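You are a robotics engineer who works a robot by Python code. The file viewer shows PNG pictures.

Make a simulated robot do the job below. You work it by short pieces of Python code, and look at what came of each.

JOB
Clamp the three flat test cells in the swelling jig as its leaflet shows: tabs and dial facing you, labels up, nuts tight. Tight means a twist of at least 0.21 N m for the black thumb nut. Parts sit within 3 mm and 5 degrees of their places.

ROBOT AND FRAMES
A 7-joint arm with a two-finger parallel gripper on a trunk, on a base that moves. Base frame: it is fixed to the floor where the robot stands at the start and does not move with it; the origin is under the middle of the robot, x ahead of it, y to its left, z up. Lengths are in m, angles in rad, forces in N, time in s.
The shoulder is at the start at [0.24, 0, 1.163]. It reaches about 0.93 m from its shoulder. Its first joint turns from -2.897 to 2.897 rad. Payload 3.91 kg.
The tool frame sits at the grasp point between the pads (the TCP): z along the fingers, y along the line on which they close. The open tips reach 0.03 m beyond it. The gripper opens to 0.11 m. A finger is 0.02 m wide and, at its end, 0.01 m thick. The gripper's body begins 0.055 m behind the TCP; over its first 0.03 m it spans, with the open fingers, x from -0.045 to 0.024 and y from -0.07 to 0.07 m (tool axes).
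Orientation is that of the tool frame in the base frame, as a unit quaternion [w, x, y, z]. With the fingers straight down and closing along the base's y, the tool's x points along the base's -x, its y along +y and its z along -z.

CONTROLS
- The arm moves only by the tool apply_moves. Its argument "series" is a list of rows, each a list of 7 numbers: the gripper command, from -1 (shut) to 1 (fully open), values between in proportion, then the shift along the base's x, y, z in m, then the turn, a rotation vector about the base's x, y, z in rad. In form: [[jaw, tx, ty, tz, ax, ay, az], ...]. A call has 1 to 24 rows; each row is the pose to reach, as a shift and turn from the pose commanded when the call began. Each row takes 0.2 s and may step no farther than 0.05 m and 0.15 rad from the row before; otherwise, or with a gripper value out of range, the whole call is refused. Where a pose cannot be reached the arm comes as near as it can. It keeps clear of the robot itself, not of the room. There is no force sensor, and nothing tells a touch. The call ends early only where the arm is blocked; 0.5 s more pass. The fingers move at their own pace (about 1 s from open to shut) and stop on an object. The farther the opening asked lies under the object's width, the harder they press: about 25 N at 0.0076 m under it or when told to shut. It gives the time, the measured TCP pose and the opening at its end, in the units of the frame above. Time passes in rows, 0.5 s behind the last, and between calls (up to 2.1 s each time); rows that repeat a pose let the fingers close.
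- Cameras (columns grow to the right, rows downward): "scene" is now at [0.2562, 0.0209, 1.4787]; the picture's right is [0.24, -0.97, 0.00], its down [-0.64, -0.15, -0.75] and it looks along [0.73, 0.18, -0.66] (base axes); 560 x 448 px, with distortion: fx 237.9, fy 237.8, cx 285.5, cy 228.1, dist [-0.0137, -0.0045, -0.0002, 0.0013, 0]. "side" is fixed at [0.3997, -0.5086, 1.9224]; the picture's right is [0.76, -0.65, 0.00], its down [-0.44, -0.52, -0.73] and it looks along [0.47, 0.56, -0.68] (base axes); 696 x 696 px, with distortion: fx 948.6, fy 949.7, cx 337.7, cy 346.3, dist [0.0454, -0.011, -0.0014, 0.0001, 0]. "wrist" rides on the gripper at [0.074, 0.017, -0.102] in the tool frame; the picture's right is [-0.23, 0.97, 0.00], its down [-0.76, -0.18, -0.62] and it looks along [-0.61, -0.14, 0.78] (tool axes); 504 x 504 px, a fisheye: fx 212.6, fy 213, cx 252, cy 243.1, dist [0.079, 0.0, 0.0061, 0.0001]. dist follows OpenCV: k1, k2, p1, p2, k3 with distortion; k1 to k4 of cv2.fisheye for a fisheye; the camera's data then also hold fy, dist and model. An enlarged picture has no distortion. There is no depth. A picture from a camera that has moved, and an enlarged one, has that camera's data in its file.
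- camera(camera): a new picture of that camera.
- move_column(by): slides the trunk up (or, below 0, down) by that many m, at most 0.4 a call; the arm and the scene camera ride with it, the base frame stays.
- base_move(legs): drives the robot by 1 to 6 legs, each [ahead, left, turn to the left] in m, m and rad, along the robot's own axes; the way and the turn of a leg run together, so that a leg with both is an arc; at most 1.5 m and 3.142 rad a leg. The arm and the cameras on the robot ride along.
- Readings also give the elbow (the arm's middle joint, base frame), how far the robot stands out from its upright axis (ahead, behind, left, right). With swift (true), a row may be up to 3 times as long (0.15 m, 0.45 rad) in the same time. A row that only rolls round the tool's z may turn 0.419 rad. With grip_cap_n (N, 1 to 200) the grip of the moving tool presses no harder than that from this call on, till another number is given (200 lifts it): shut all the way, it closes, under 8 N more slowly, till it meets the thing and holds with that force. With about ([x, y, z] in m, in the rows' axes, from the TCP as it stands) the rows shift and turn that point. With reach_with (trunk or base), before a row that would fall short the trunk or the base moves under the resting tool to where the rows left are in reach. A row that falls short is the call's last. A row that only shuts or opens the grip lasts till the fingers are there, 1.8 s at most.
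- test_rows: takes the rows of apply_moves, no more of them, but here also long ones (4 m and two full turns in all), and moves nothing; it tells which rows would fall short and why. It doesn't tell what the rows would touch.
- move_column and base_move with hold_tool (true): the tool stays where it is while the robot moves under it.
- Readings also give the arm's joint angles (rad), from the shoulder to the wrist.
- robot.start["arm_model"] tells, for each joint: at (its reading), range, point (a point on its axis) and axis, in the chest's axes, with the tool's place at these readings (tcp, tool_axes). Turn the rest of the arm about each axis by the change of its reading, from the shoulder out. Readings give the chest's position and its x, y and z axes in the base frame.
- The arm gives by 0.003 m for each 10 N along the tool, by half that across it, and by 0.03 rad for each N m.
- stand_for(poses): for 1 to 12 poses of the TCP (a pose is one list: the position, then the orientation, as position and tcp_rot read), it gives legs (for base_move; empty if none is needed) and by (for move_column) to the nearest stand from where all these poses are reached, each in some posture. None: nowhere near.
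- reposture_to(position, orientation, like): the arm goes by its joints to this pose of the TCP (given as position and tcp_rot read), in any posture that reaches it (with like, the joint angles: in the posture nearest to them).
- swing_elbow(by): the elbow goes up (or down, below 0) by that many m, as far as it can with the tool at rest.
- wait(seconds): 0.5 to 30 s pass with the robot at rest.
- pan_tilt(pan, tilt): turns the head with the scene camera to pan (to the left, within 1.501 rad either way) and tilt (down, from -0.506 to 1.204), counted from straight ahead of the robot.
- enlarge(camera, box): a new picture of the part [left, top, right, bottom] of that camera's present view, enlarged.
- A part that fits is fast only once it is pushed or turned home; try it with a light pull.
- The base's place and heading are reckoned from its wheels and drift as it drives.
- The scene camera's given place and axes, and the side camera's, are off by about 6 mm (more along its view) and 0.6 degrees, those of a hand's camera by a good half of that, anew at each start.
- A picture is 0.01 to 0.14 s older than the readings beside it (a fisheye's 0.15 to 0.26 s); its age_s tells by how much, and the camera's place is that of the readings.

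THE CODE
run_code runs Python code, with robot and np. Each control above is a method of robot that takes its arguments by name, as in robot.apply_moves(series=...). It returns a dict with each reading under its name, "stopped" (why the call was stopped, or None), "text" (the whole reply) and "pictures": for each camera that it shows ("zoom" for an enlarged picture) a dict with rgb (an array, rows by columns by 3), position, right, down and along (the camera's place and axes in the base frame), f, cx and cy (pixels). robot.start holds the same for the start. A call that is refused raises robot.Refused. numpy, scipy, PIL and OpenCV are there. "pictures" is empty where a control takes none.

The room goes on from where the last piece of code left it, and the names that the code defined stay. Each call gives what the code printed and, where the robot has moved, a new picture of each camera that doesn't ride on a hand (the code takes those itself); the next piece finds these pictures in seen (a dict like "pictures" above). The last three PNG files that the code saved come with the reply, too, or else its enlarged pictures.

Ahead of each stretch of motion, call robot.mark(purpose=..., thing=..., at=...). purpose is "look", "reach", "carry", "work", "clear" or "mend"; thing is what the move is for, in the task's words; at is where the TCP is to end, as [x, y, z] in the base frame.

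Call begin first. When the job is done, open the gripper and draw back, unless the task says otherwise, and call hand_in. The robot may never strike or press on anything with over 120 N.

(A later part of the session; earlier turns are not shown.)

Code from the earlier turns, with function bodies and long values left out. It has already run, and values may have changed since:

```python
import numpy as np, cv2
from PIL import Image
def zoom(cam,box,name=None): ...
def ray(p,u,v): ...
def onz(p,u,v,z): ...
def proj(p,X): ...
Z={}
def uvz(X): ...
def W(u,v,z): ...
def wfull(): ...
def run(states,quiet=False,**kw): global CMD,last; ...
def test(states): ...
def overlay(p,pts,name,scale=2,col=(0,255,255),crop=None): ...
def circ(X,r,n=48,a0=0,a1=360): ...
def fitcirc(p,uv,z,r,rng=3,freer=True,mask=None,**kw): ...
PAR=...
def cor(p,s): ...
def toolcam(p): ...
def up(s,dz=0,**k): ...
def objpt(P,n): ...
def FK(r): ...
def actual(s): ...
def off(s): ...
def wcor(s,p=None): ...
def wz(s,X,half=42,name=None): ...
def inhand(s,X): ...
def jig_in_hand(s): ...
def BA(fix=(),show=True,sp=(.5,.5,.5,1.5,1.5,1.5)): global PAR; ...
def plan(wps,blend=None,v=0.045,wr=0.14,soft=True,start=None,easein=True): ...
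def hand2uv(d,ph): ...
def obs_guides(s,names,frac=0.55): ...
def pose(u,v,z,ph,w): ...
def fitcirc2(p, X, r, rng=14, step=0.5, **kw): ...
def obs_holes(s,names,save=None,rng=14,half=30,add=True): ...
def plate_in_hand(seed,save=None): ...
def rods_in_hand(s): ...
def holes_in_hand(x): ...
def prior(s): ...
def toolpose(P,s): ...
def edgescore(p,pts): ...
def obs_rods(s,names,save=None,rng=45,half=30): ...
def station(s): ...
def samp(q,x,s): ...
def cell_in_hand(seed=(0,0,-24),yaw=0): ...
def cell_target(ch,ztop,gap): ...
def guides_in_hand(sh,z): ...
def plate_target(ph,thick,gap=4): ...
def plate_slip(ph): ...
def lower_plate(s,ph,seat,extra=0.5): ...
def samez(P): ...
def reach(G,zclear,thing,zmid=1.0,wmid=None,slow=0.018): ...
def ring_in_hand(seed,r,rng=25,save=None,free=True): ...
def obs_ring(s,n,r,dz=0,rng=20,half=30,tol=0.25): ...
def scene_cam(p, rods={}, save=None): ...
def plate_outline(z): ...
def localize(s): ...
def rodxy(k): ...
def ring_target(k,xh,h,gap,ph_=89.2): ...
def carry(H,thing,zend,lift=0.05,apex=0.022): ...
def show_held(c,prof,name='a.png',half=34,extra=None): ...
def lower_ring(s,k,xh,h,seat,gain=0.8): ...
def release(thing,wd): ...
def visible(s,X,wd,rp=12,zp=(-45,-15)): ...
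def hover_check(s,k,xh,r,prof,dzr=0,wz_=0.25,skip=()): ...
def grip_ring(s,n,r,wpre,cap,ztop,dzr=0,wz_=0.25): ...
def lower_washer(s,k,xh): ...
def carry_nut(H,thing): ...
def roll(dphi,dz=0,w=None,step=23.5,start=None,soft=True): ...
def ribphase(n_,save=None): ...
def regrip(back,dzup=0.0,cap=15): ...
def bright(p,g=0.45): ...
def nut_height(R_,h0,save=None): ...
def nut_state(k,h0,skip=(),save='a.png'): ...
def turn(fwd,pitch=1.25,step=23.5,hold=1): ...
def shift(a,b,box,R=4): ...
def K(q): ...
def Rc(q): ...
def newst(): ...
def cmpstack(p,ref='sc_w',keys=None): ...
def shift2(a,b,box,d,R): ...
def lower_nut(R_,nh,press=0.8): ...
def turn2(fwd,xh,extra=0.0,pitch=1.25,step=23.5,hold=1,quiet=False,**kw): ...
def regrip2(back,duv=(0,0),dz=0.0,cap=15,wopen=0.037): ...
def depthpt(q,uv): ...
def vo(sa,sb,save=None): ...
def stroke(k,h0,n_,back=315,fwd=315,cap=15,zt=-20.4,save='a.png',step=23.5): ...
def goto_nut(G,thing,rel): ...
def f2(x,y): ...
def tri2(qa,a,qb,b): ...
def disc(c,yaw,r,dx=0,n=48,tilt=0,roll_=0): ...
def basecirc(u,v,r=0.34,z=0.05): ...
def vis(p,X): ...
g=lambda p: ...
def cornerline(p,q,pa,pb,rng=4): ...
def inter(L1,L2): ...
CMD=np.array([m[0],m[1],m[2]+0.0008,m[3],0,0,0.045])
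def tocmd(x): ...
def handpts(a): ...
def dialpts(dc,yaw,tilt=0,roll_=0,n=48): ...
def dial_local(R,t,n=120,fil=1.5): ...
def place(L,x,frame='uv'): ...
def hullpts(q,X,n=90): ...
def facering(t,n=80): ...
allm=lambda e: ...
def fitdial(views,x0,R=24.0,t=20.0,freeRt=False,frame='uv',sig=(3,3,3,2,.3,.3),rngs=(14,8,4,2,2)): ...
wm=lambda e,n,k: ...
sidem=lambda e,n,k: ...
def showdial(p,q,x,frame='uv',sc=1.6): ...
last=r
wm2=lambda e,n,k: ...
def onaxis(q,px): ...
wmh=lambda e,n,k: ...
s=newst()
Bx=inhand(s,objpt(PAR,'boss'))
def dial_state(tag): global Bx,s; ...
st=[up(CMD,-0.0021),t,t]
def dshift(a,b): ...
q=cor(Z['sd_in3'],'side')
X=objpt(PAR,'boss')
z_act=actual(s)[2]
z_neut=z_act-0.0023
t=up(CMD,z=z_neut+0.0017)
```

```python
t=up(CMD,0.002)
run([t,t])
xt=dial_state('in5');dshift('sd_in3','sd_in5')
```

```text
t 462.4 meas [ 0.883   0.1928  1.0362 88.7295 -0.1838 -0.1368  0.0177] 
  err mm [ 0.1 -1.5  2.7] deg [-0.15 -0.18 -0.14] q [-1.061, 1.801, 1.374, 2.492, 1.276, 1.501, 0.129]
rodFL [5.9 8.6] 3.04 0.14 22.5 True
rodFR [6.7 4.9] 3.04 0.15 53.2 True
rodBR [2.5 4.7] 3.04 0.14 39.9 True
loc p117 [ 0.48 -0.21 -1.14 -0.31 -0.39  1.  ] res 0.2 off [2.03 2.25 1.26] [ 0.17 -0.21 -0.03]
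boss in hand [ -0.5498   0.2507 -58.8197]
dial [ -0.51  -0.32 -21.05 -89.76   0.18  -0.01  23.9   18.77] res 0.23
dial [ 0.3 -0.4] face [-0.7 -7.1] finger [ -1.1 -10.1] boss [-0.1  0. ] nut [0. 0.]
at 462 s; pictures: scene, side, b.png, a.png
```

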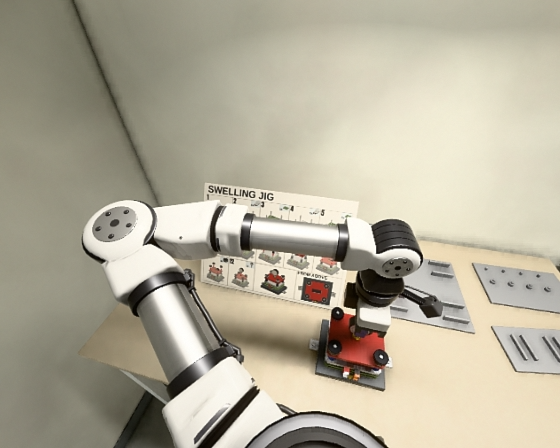

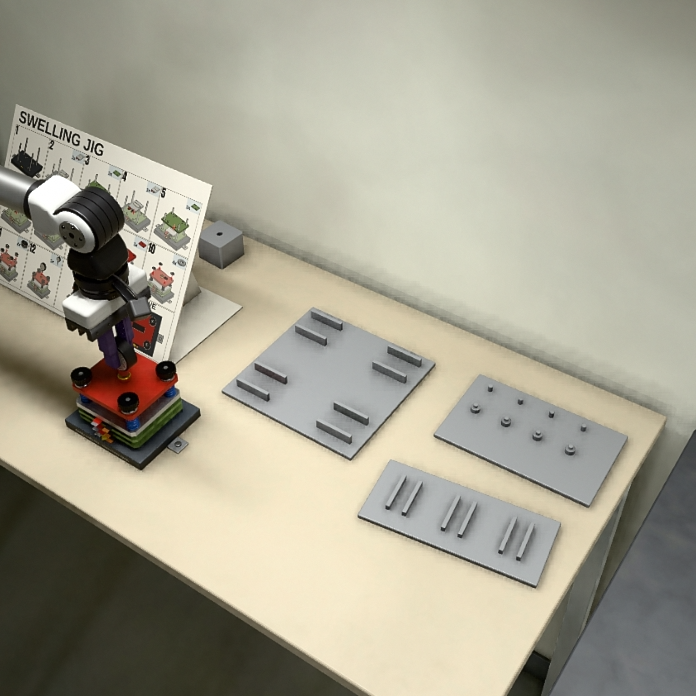

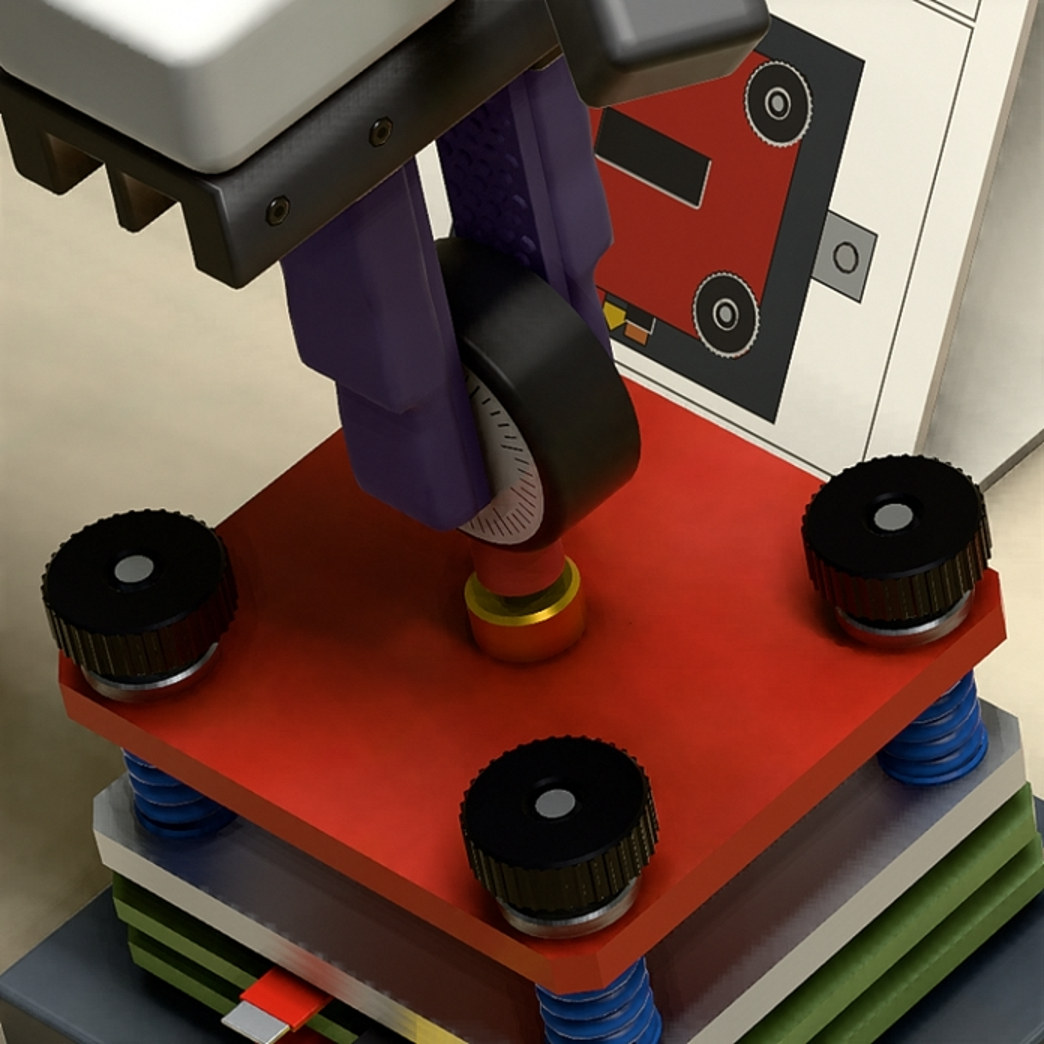

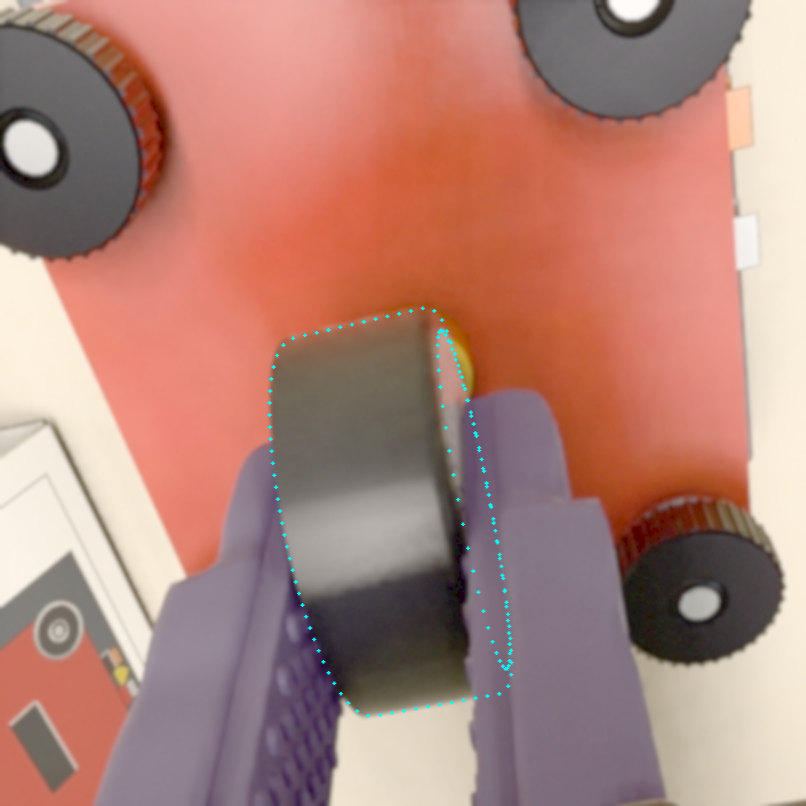

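```python
z_neut=1.0308
robot.mark(purpose='work',thing='dial gauge',at=W(CMD[0],CMD[1],z_neut).tolist())
run(plan([up(CMD,z=z_neut+0.0265)],v=0.011),grip_cap_n=25)
xt=dial_state('in6')
```

```text
t 463.5 meas [ 0.8829  0.1934  1.0601 88.7295 -0.1838 -0.1368  0.0177] 
  err mm [-0.  -0.9  2.8] deg [-0.15 -0.18 -0.14] q [-1.068, 1.822, 1.299, 2.471, 1.204, 1.532, 0.141]
rodFL [6.8 8.2] 3.06 0.13 22.4 True
rodFR [ 6.  -1.5] 3.07 0.15 53.9 True
rodBR [-3.1  0.9] 3.08 0.16 43.7 True
loc p118 [ 0.32  0.42 -2.43 -0.12 -0.23  0.08] res 0.2 off [1.98 2.4  0.15] [ 0.15 -0.33 -0.04]
boss in hand [ -0.441    0.2409 -81.5575]
dial [ -0.62  -0.22 -20.91 -89.68   0.54   0.    23.9   18.77] res 0.25
at 464 s; pictures: scene, side, b.png, a.png
```

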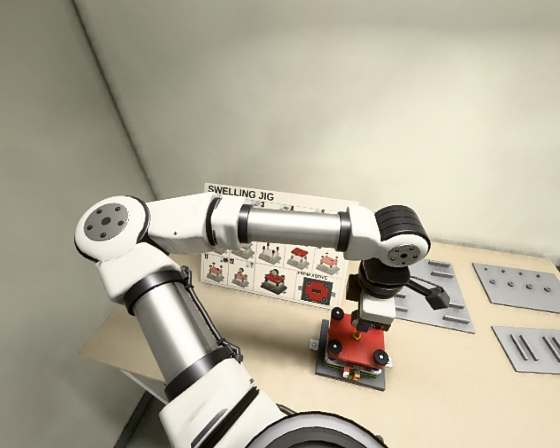

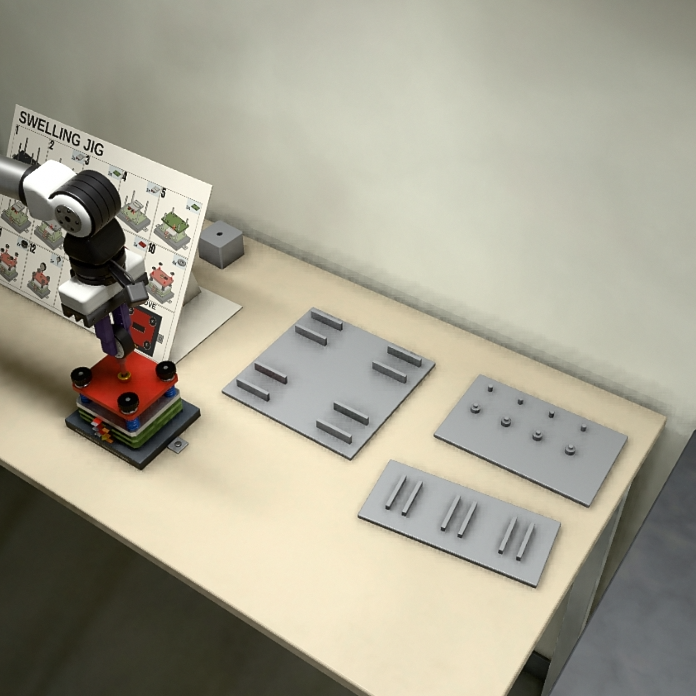

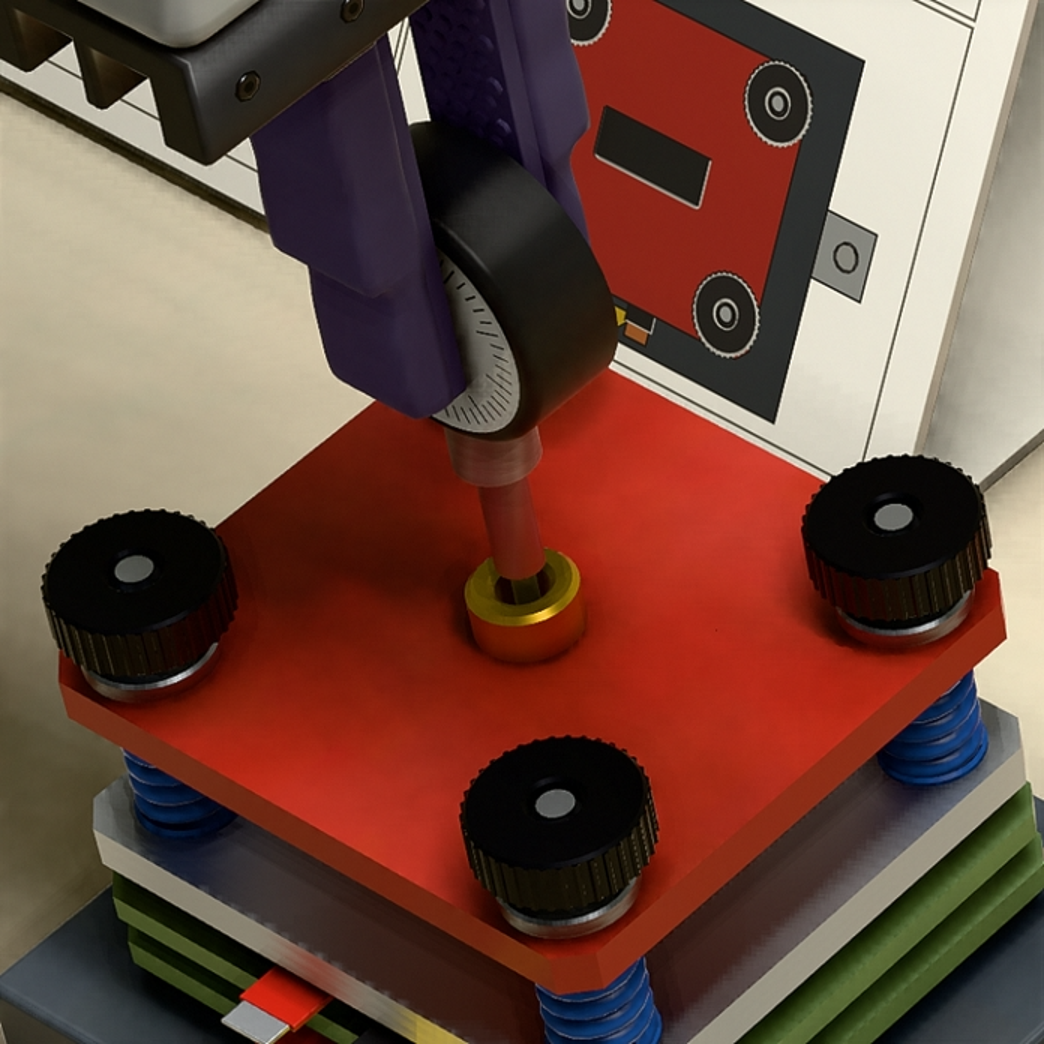

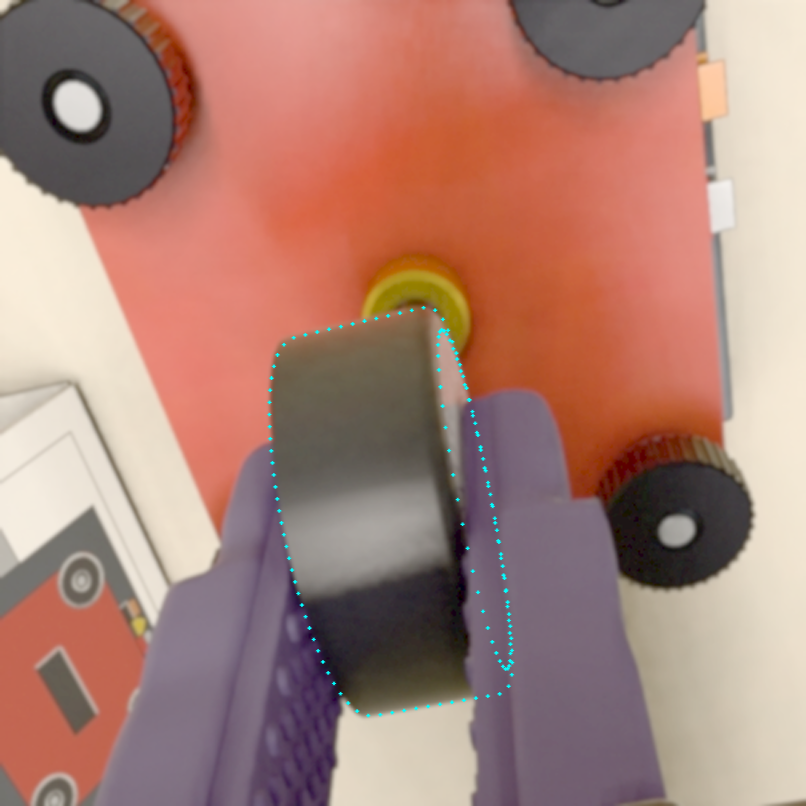

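```python
st=plan([up(CMD,z=z_neut+0.001)],v=0.007,soft=False)
st+=[up(CMD,z=z_neut-d) for d in (0.002,0.005,0.008,0.0105,0.0105)]
run(st)
xt=dial_state('in7');dshift('sd_in3','sd_in7')
```

```text
t 465.6 meas [ 0.882   0.1947  1.0298 88.7295 -0.1603  0.0235  0.0178] 
  err mm [-0.9  0.4  9.5] deg [-0.15 -0.16  0.02] q [-1.058, 1.794, 1.398, 2.498, 1.299, 1.491, 0.126]
rodFL [ 1.7 -8.2] 2.98 0.15 22.4 True
rodFR [ 6.2 -1.7] 2.98 0.18 53.9 True
rodBR [14.2 -8.1] 2.97 0.14 41.5 True
loc p119 [ 0.62  0.06  1.84 -0.78 -0.96  4.22] res 0.5 off [ 1.96  2.32 10.64] [ 0.24 -0.25 -0.03]
boss in hand [ -0.5892   0.1778 -55.0474]
dial [ -0.36  -0.3  -20.09 -89.76   0.55   0.01  23.9   18.77] res 0.27
dial [-1.3 -0.6] face [-1.6  0.6] finger [0.3 8.5] boss [0. 0.] nut [0. 0.]
at 466 s; pictures: scene, side, b.png, a.png
```

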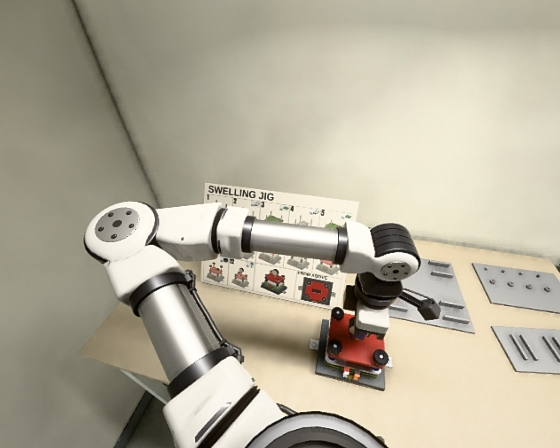

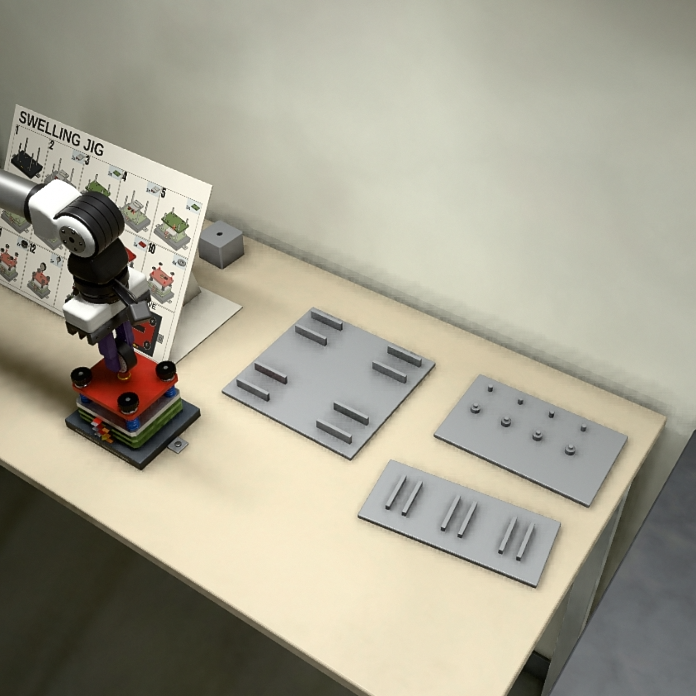

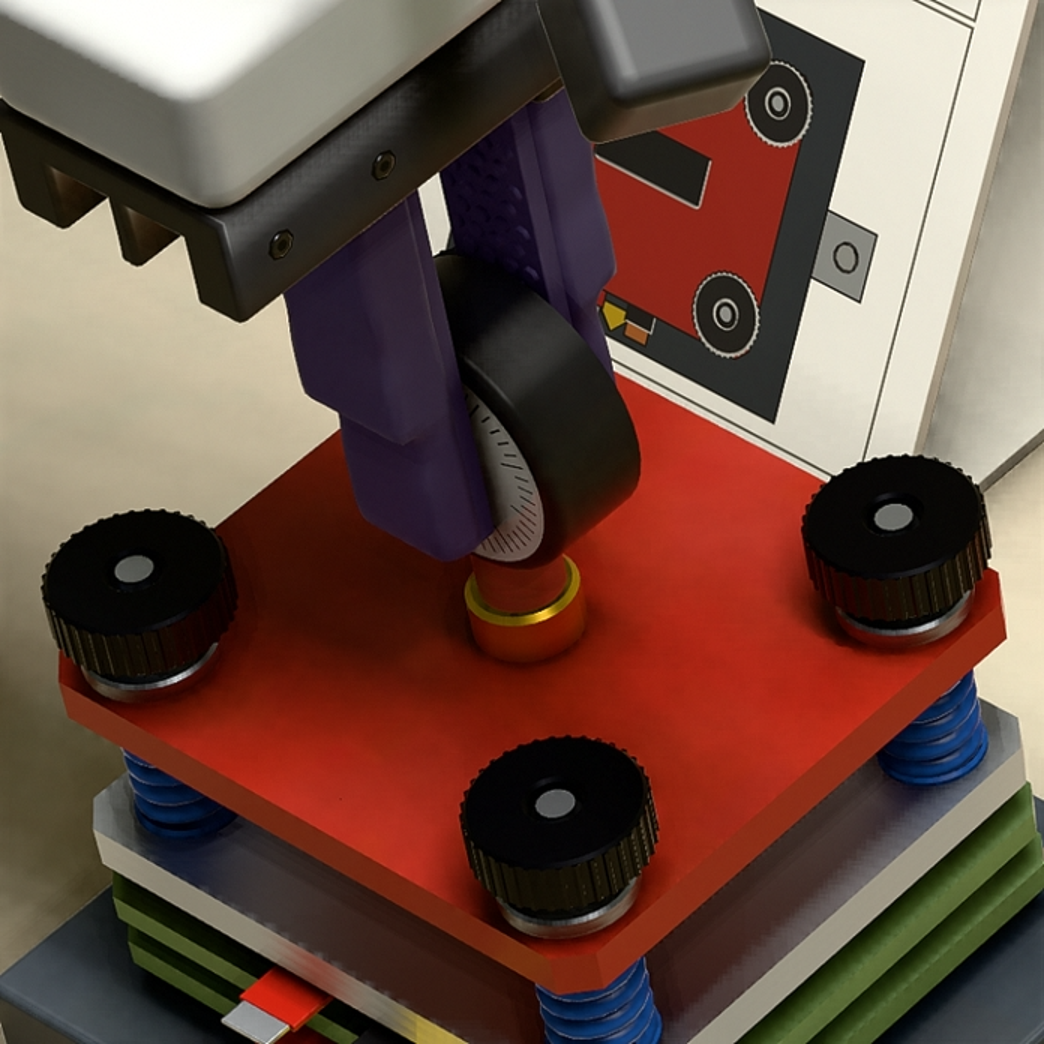

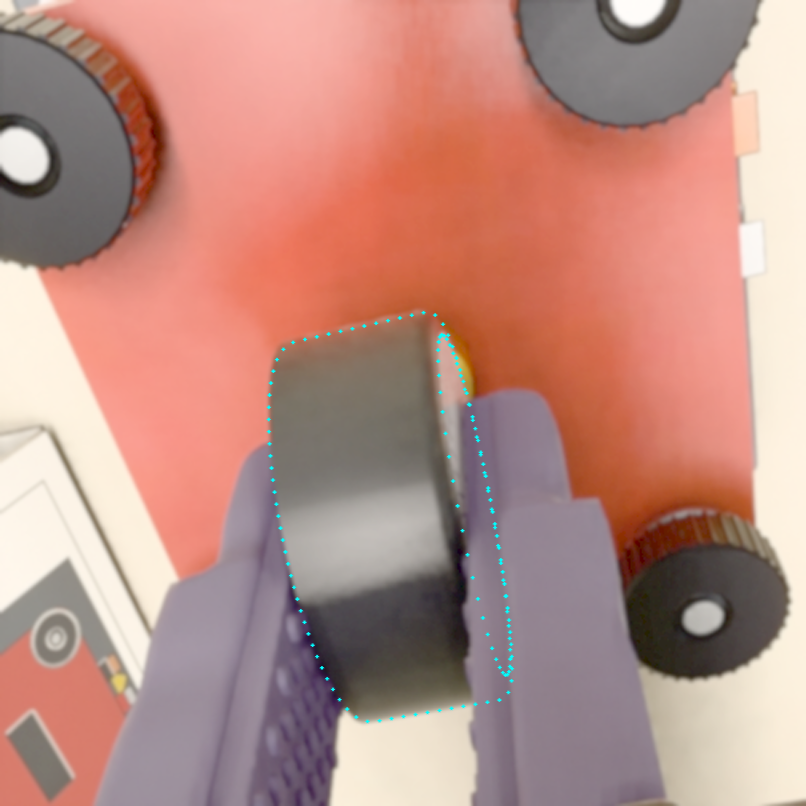

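```python
zn2=last['position'][2]-0.0026
t=up(CMD,z=zn2+0.0010)
run([up(CMD,z=zn2-0.002),up(CMD,z=zn2+0.0005),t,t,t])
xt=dial_state('in8')
bxf=[335,318,372,378]
def faceshift(a,b): 
    A,B=Z[a]['rgb'],Z[b]['rgb'];print('face',shift2(A,B,[338,330,372,380],np.zeros(2),6).round(2),'collar',shift2(A,B,[318,385,380,412],np.zeros(2),5).round(2),'rim',shift2(A,B,[395,270,435,360],np.zeros(2),5).round(2),'hand',shift2(A,B,[130,130,200,215],np.zeros(2),8).round(2))
faceshift('sd_in7','sd_in8');faceshift('sd_in3','sd_in4')
```

```text
t 466.7 meas [ 0.8839  0.1941  1.0314 88.7295 -0.0684  0.0919  0.0178] 
  err mm [ 1.  -0.3  3.2] deg [-0.15 -0.07  0.09] q [-1.058, 1.798, 1.393, 2.494, 1.292, 1.492, 0.129]
rodFL [2.4 6.2] 3.03 0.13 22.2 True
rodFR [5.1 2.3] 3.04 0.16 50.8 True
rodBR [-0.8  0.9] 3.04 0.13 40.1 True
loc p120 [ 0.18  0.03 -0.99  0.24  0.05  2.71] res 0.2 off [2.31 2.32 1.7 ] [ 0.17 -0.17  0.04]
boss in hand [ -0.678    0.4603 -54.0015]
dial [ -0.95  -0.44 -19.26 -90.01  -0.03   0.01  23.9   18.77] res 0.13
face [ 0.9 -7.1] collar [ 0.  -0.1] rim [ 1.2 -6.1] hand [ 3.1 -4.4]
face [-0.1 -0.9] collar [-0.2  0.1] rim [ 0.1 -0.9] hand [ 0.8 -2.1]
at 467 s; pictures: scene, side, b.png, a.png
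```

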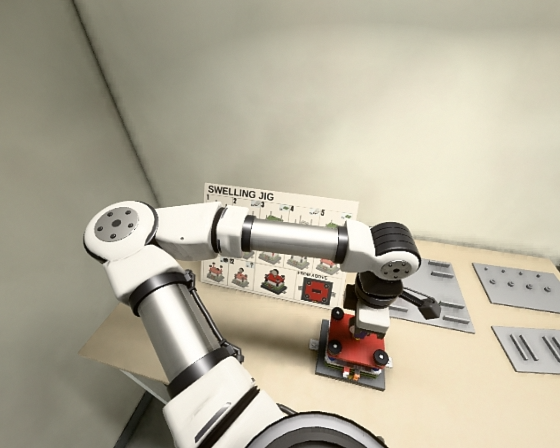

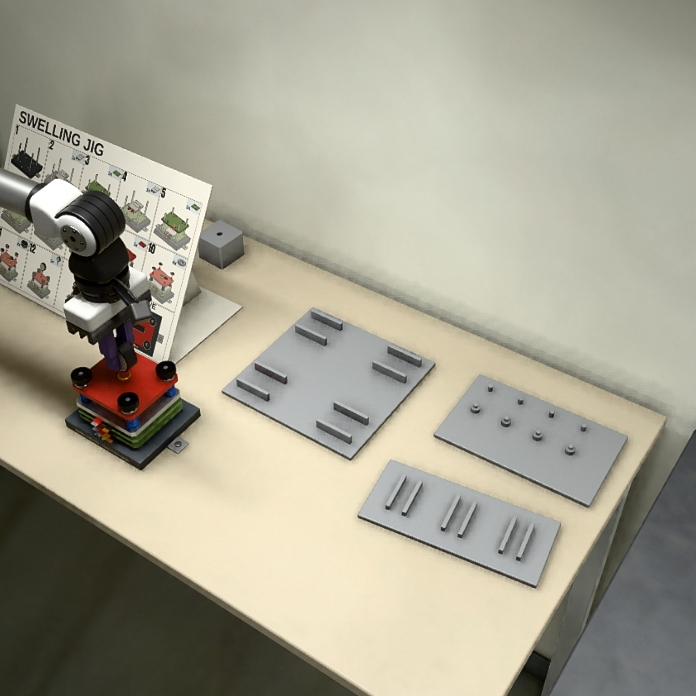

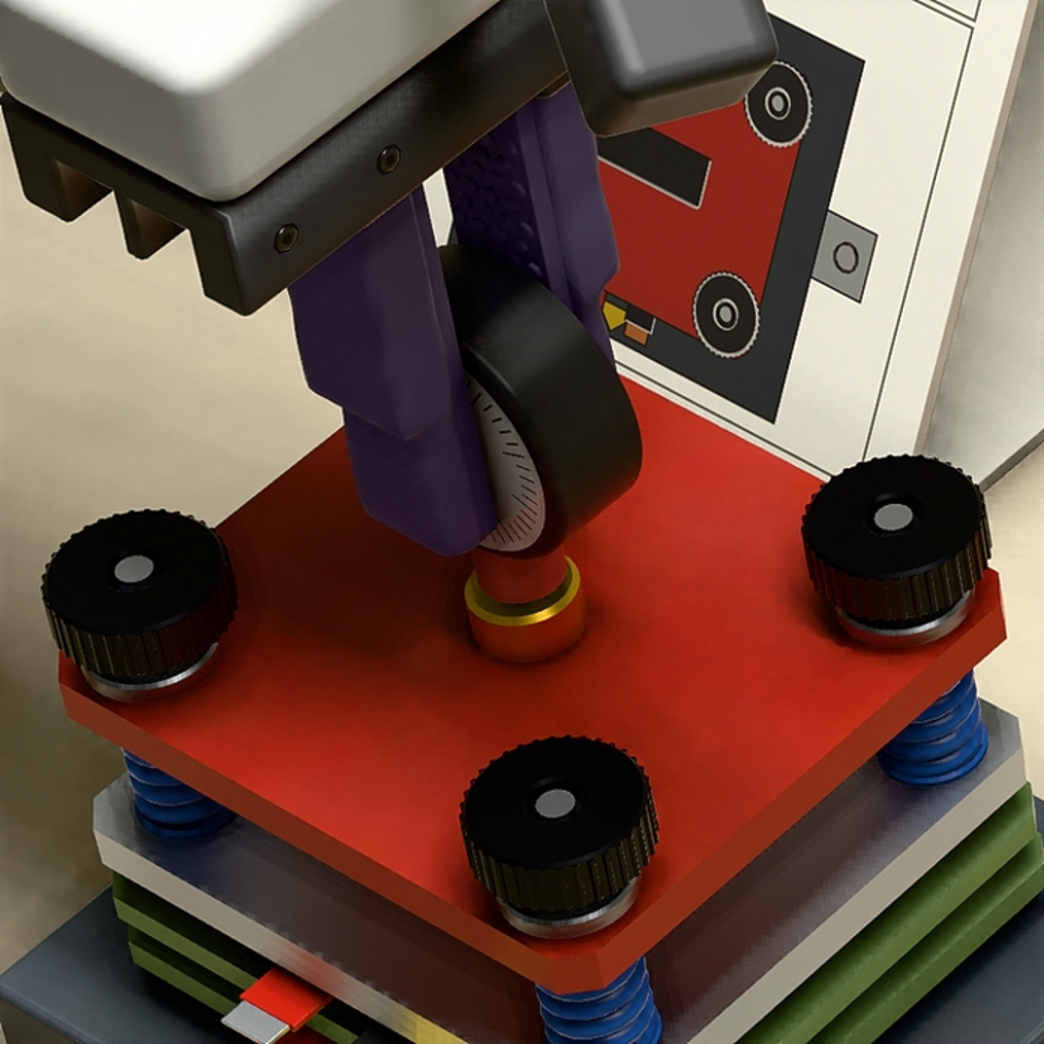

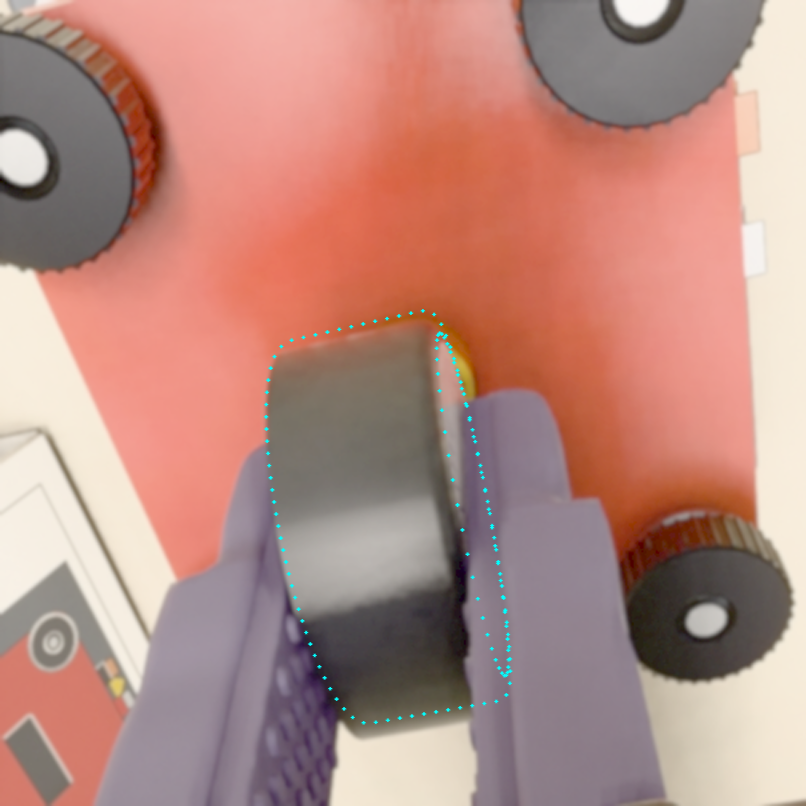

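```python
ims=[]
for tag in ('sd_in7','sd_in8'):
    p=Z[tag];q=cor(p,'side');X=objpt(PAR,'boss')
    c,rr,e,pts=fitcirc(q,proj(q,X)[0],X[2]-0.001,0.009,4,freer=False,mask=lambda n,pts:(n[:,1]>0.1)*1.0,chan=[0,1,0],sign=-1)
    Xc=onz(q,*c,X[2]-0.001)+[0,0,0.001]
    P=np.vstack([proj(q,circ(Xc-[0,0,.001],0.009,40)),proj(q,circ(Xc,0.007,40))])
    im=overlay(p,P[P[:,1]>proj(q,Xc)[0,1]],None,6,(0,255,255));cx,cy=(proj(q,Xc)[0]*6).astype(int);ims.append(im[cy-330:cy+330,cx-330:cx+330])
Image.fromarray(np.hstack(ims)).save('a.png')
```

```text
at 467 s; pictures: a.png
```

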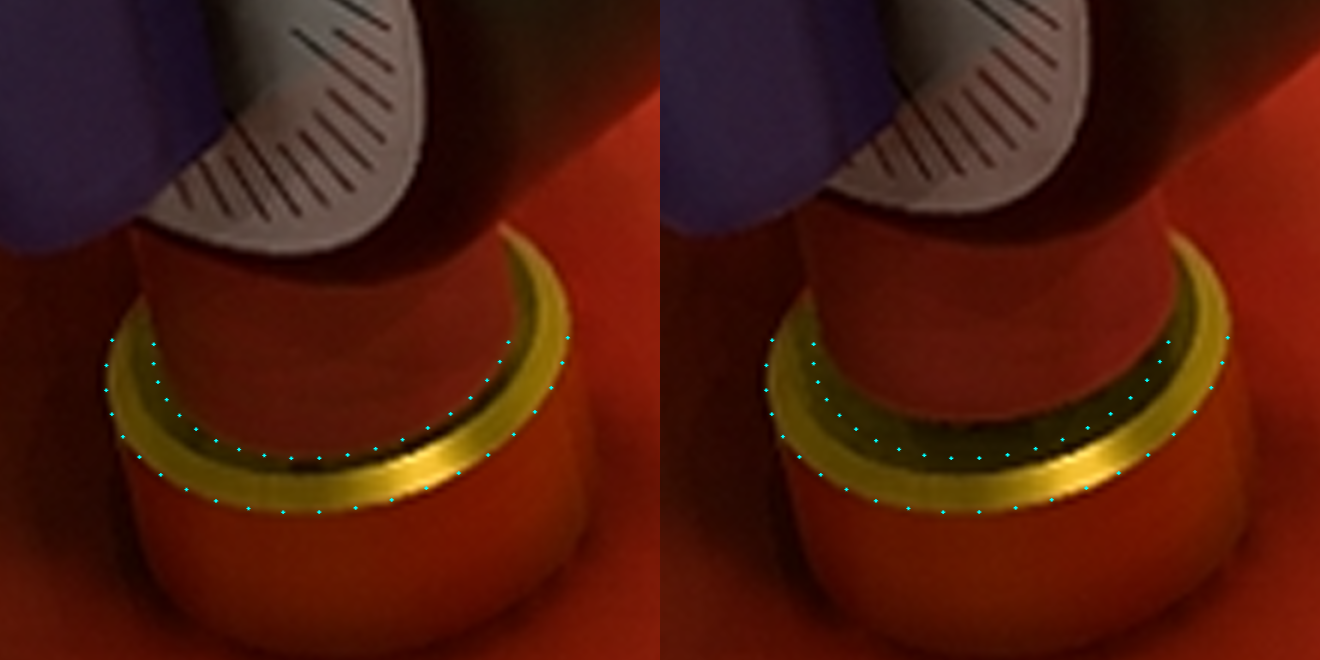

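```python
t=up(CMD,-0.0034)
robot.mark(purpose='carry',thing='dial gauge',at=W(*t[:3]).tolist())
run([up(CMD,-0.0022),t])
E=np.array([0.93,0.085,1.13,CMD[3],0,0,0.06])
robot.mark(purpose='clear',thing='dial gauge',at=W(*E[:3]).tolist())
run([up(CMD,w=0.044)],quiet=True)
print(last['gripper_width'])
assert last['gripper_width']>0.035
st=plan([up(CMD,z=1.11,w=0.055),E],[0.02,0],v=0.03);print([np.round(a[:3],3) for a in st]);run(st)
pz=zoom('side',[50,305,210,475],None);Z['sd_final']=pz;Image.fromarray(pz['rgb']).resize((1392,1392),Image.BICUBIC).save('a.png')
ps=zoom('scene',[305,295,405,395],None);Z['sc_final']=ps;Image.fromarray(ps['rgb']).resize((ps['rgb'].shape[1]*2,ps['rgb'].shape[0]*2),Image.BICUBIC).save('b.png')
w=wfull();Image.fromarray(w['rgb']).resize((1008,1008),Image.LANCZOS).save('w.png')
```

```text
t 467.3 meas [ 0.8836  0.1933  1.0296 88.7295 -0.1838 -0.1368  0.0178] 
  err mm [ 0.7 -1.   4.8] deg [-0.15 -0.18 -0.14] q [-1.059, 1.796, 1.398, 2.498, 1.3, 1.489, 0.126]
0.0437
[array([0.883, 0.194, 1.041]), array([0.883, 0.194, 1.071]), array([0.884, 0.193, 1.1  ]), array([0.893, 0.171, 1.114]), array([0.904, 0.144, 1.119]), array([0.916, 0.118, 1.124]), array([0.925, 0.096, 1.128]), array([0.93 , 0.086, 1.13 ]), array([0.93 , 0.085, 1.13 ])]
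t 470.4 meas [ 0.93    0.0847  1.1326 88.7295 -0.0684  0.0919  0.0602] 
  err mm [-0.  -0.3  2.6] deg [-0.15 -0.07  0.09] q [-0.675, 1.922, 1.264, 2.133, 1.11, 1.625, 0.047]
at 470 s; pictures: scene, side, a.png, b.png, w.png
```

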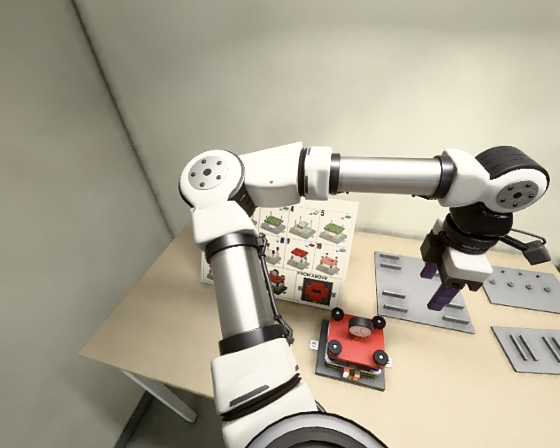

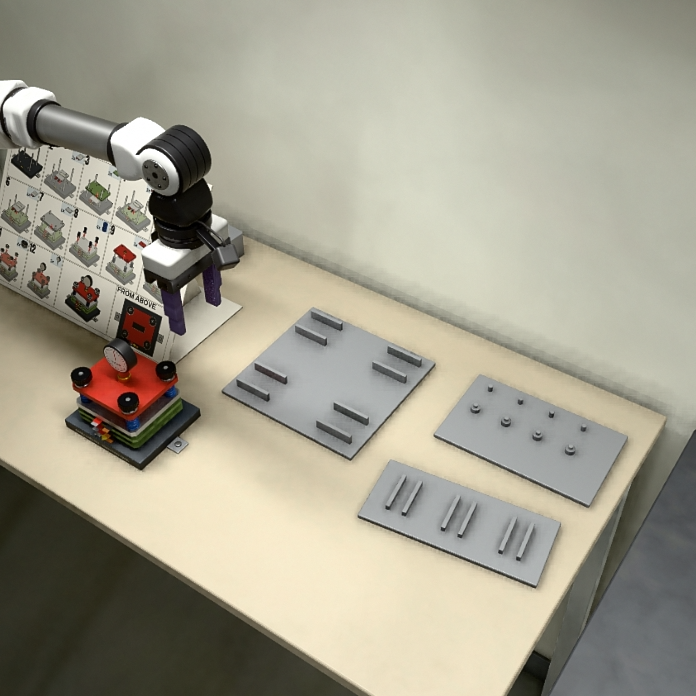

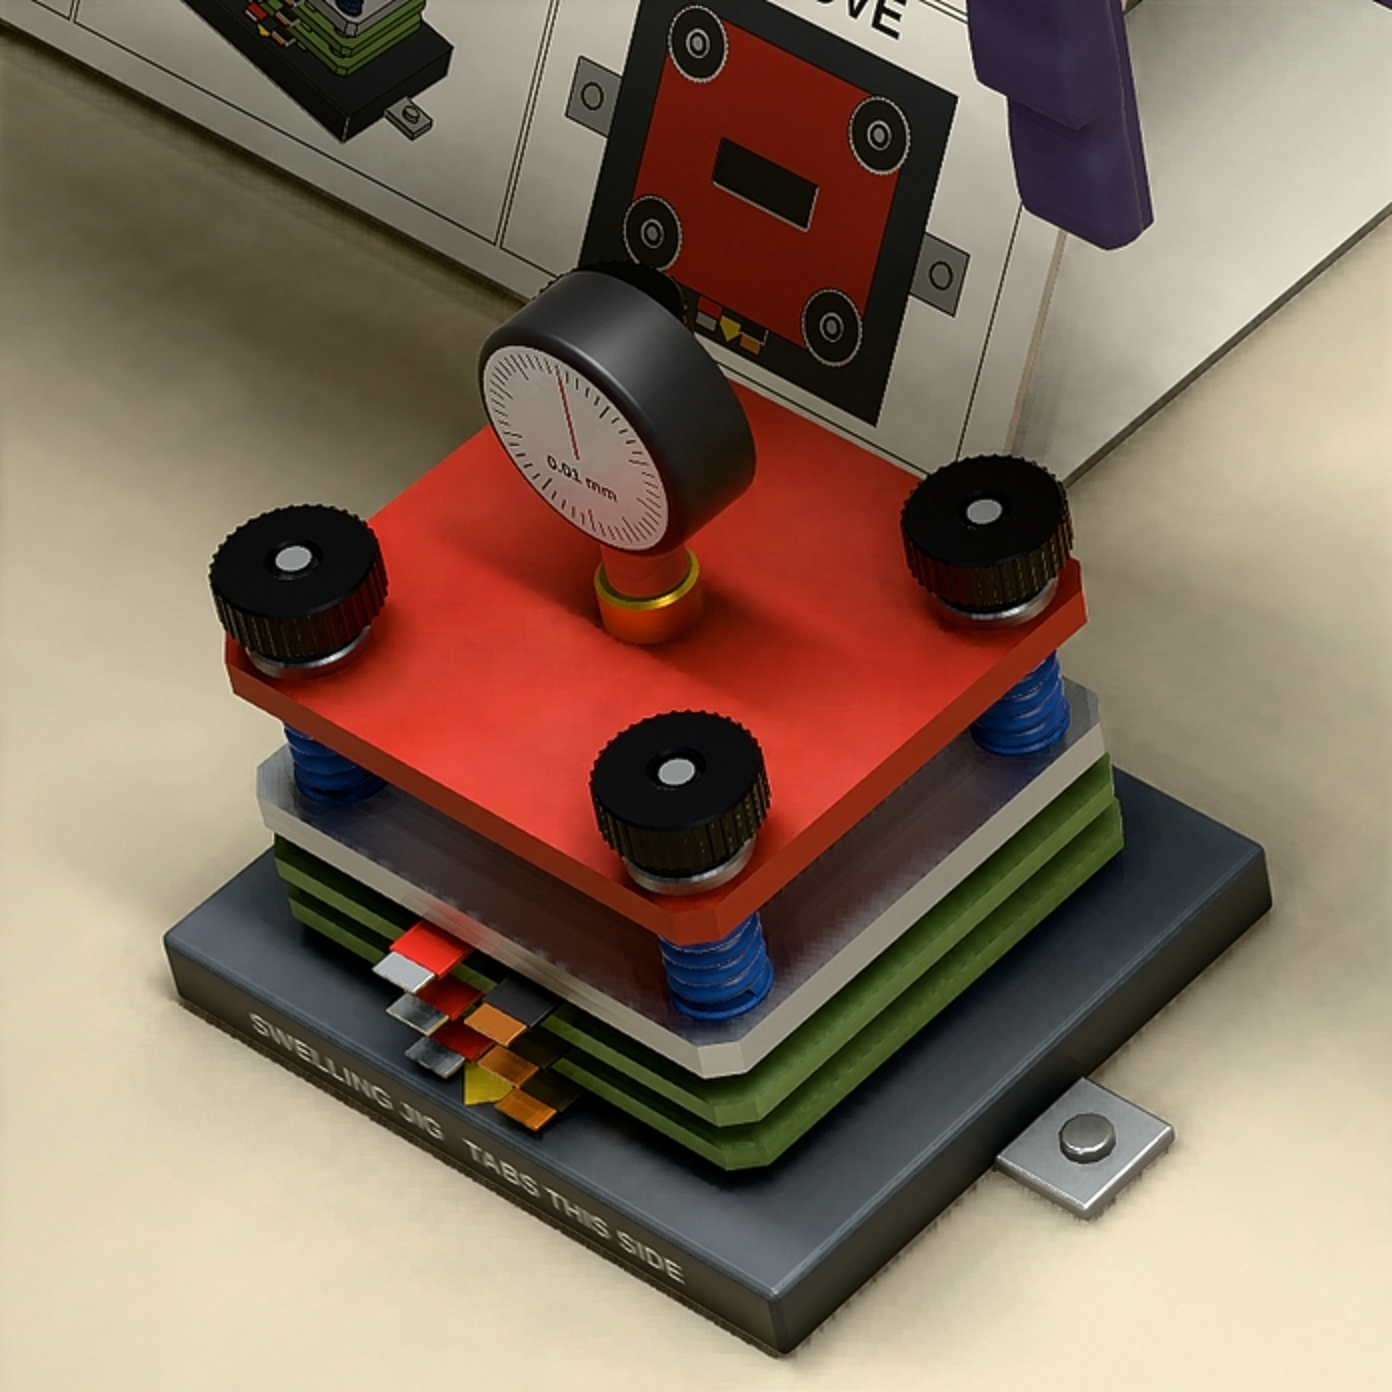

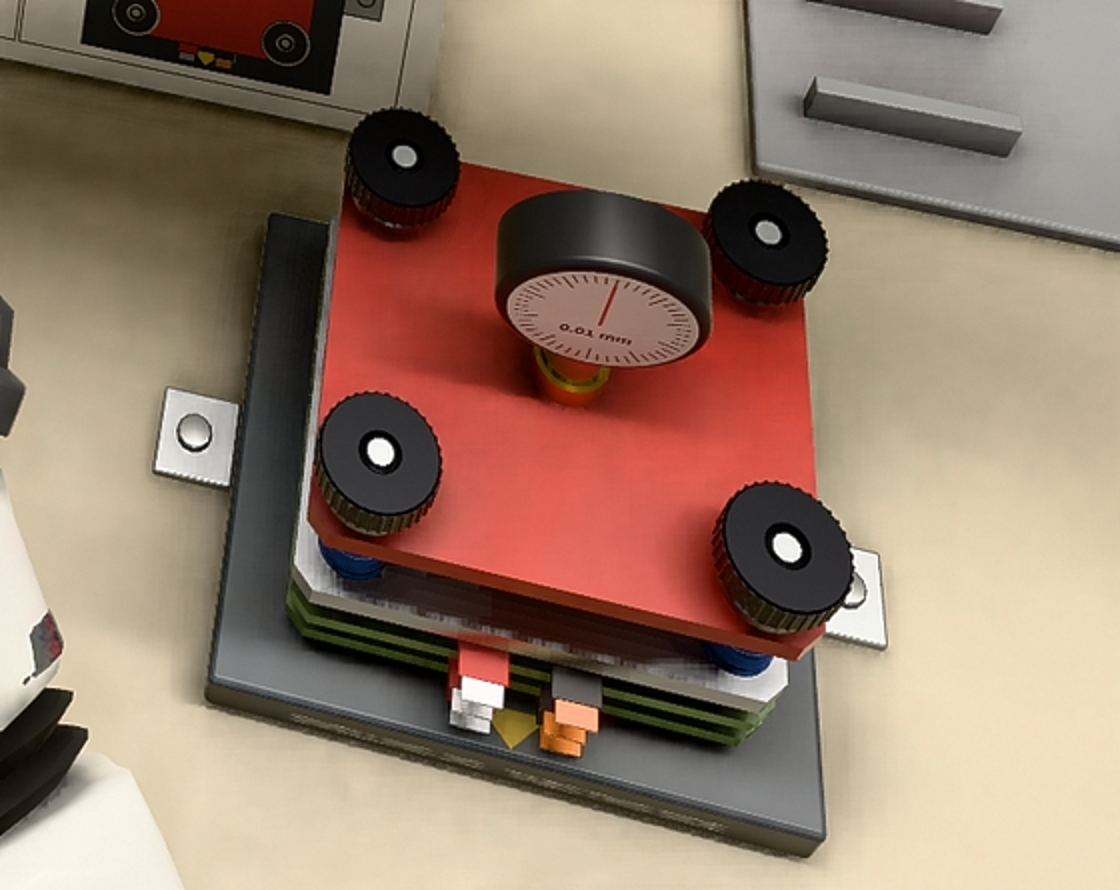

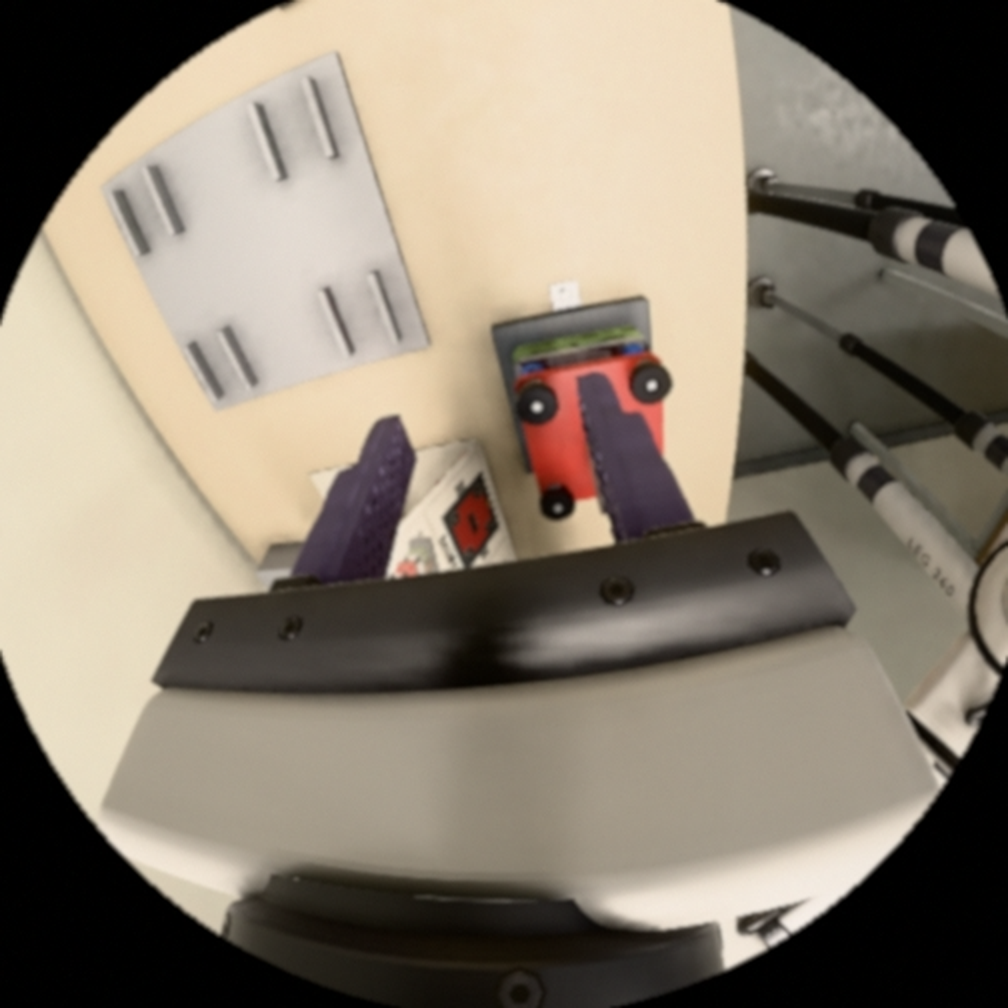

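```python
pz=zoom('side',[66,310,182,426],None);q=cor(pz,'side')
fm=lambda e,n,k:np.ones(len(e))*(1.0 if k==1 else 0.0)+(0 if k==1 else ((n[:,0]>0.7)|(n[:,0]<-0.6))*1.0)
xf=fitdial([(q,fm,True)],[884.7,195.8,1011,-0.85,0,0],23.9,18.77,rngs=(6,4,2,2),sig=(1,1,2,5,.3,.3))
print('jig yaw',PAR['jig'][3])
a=showdial(pz,q,xf,sc=1.5)
pt=zoom('side',[72,395,152,475],None);qt_=cor(pt,'side')
print('lab',PAR['lab'])
# the three silver tabs' front corners, on their nominal heights
qf=cor(Z['sd_final'],'side')
for nm_,pa,pb in [('top',(373,969),(405,993)),('mid',(387,1010),(420,1034)),('low',(403,1054),(436,1078))]:
    o,d=ray(qf,*f2(*pa));o_=uvz(o)*1e3;d_=uvz(o+d)*1e3-o_
    print(nm_,[np.round(o_+d_*(zz-o_[2])/d_[2],1) for zz in ({'top':923.3,'mid':911.4,'low':899.3}[nm_],)])
Image.fromarray(np.hstack([a[:1044],cv2.resize(bright(pt)['rgb'],(1044,1044),interpolation=cv2.INTER_CUBIC)])).save('a.png')
s0=robot.start['pictures']['side']['rgb'];s1=seen['side']['rgb']
for k,b_ in {'leaflet':[5,250,100,320],'block':[205,248,246,270],'cell tray':[355,455,565,590],'parts tray':[430,420,500,470]}.items(): print(k,shift2(s0,s1,b_,np.zeros(2),3).round(1))
```

```text
dial [ 885.1   195.34 1012.22   -1.03   -0.02    0.02   23.53   19.14] res 0.16
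jig yaw -0.850351190689658
lab [22.088  36.0944]
top [array([820.3, 210.3, 923.3])]
mid [array([821.4, 210.9, 911.4])]
low [array([822.2, 210.7, 899.3])]
leaflet [0. 0.]
block [1.4 2.6]
cell tray [-2.5 -0.1]
parts tray [-1.9 -0.6]
at 470 s; pictures: none, as the robot has not moved
```

```python
A=cv2.resize(s0[180:620,170:660],None,fx=1.7,fy=1.7,interpolation=cv2.INTER_CUBIC);B=cv2.resize(s1[180:620,170:660],None,fx=1.7,fy=1.7,interpolation=cv2.INTER_CUBIC)
Image.fromarray(np.hstack([A,B])).save('final_cmp.png')
def corner(pic,px): return np.round(uvz(onz(cor(pic,'side'),*px,0.88))*1e3,1)
pb=zoom('side',[175,185,275,285],None)
print('block, first zoom vs now',shift2(Z['sd_dial']['rgb'],pb['rgb'],[250,520,470,600],np.zeros(2),4).round(1),'px at 7x')
Image.fromarray(np.hstack([Z['sd_dial']['rgb'],pb['rgb']])).save('final_block.png')
Image.fromarray(np.hstack([a[:1044],cv2.resize(bright(pt)['rgb'],(1044,1044),interpolation=cv2.INTER_CUBIC)])).save('final_jig.png')
```

```text
block, first zoom vs now [5.1 5.1] px at 7x
at 470 s; pictures: final_cmp.png, final_block.png
```

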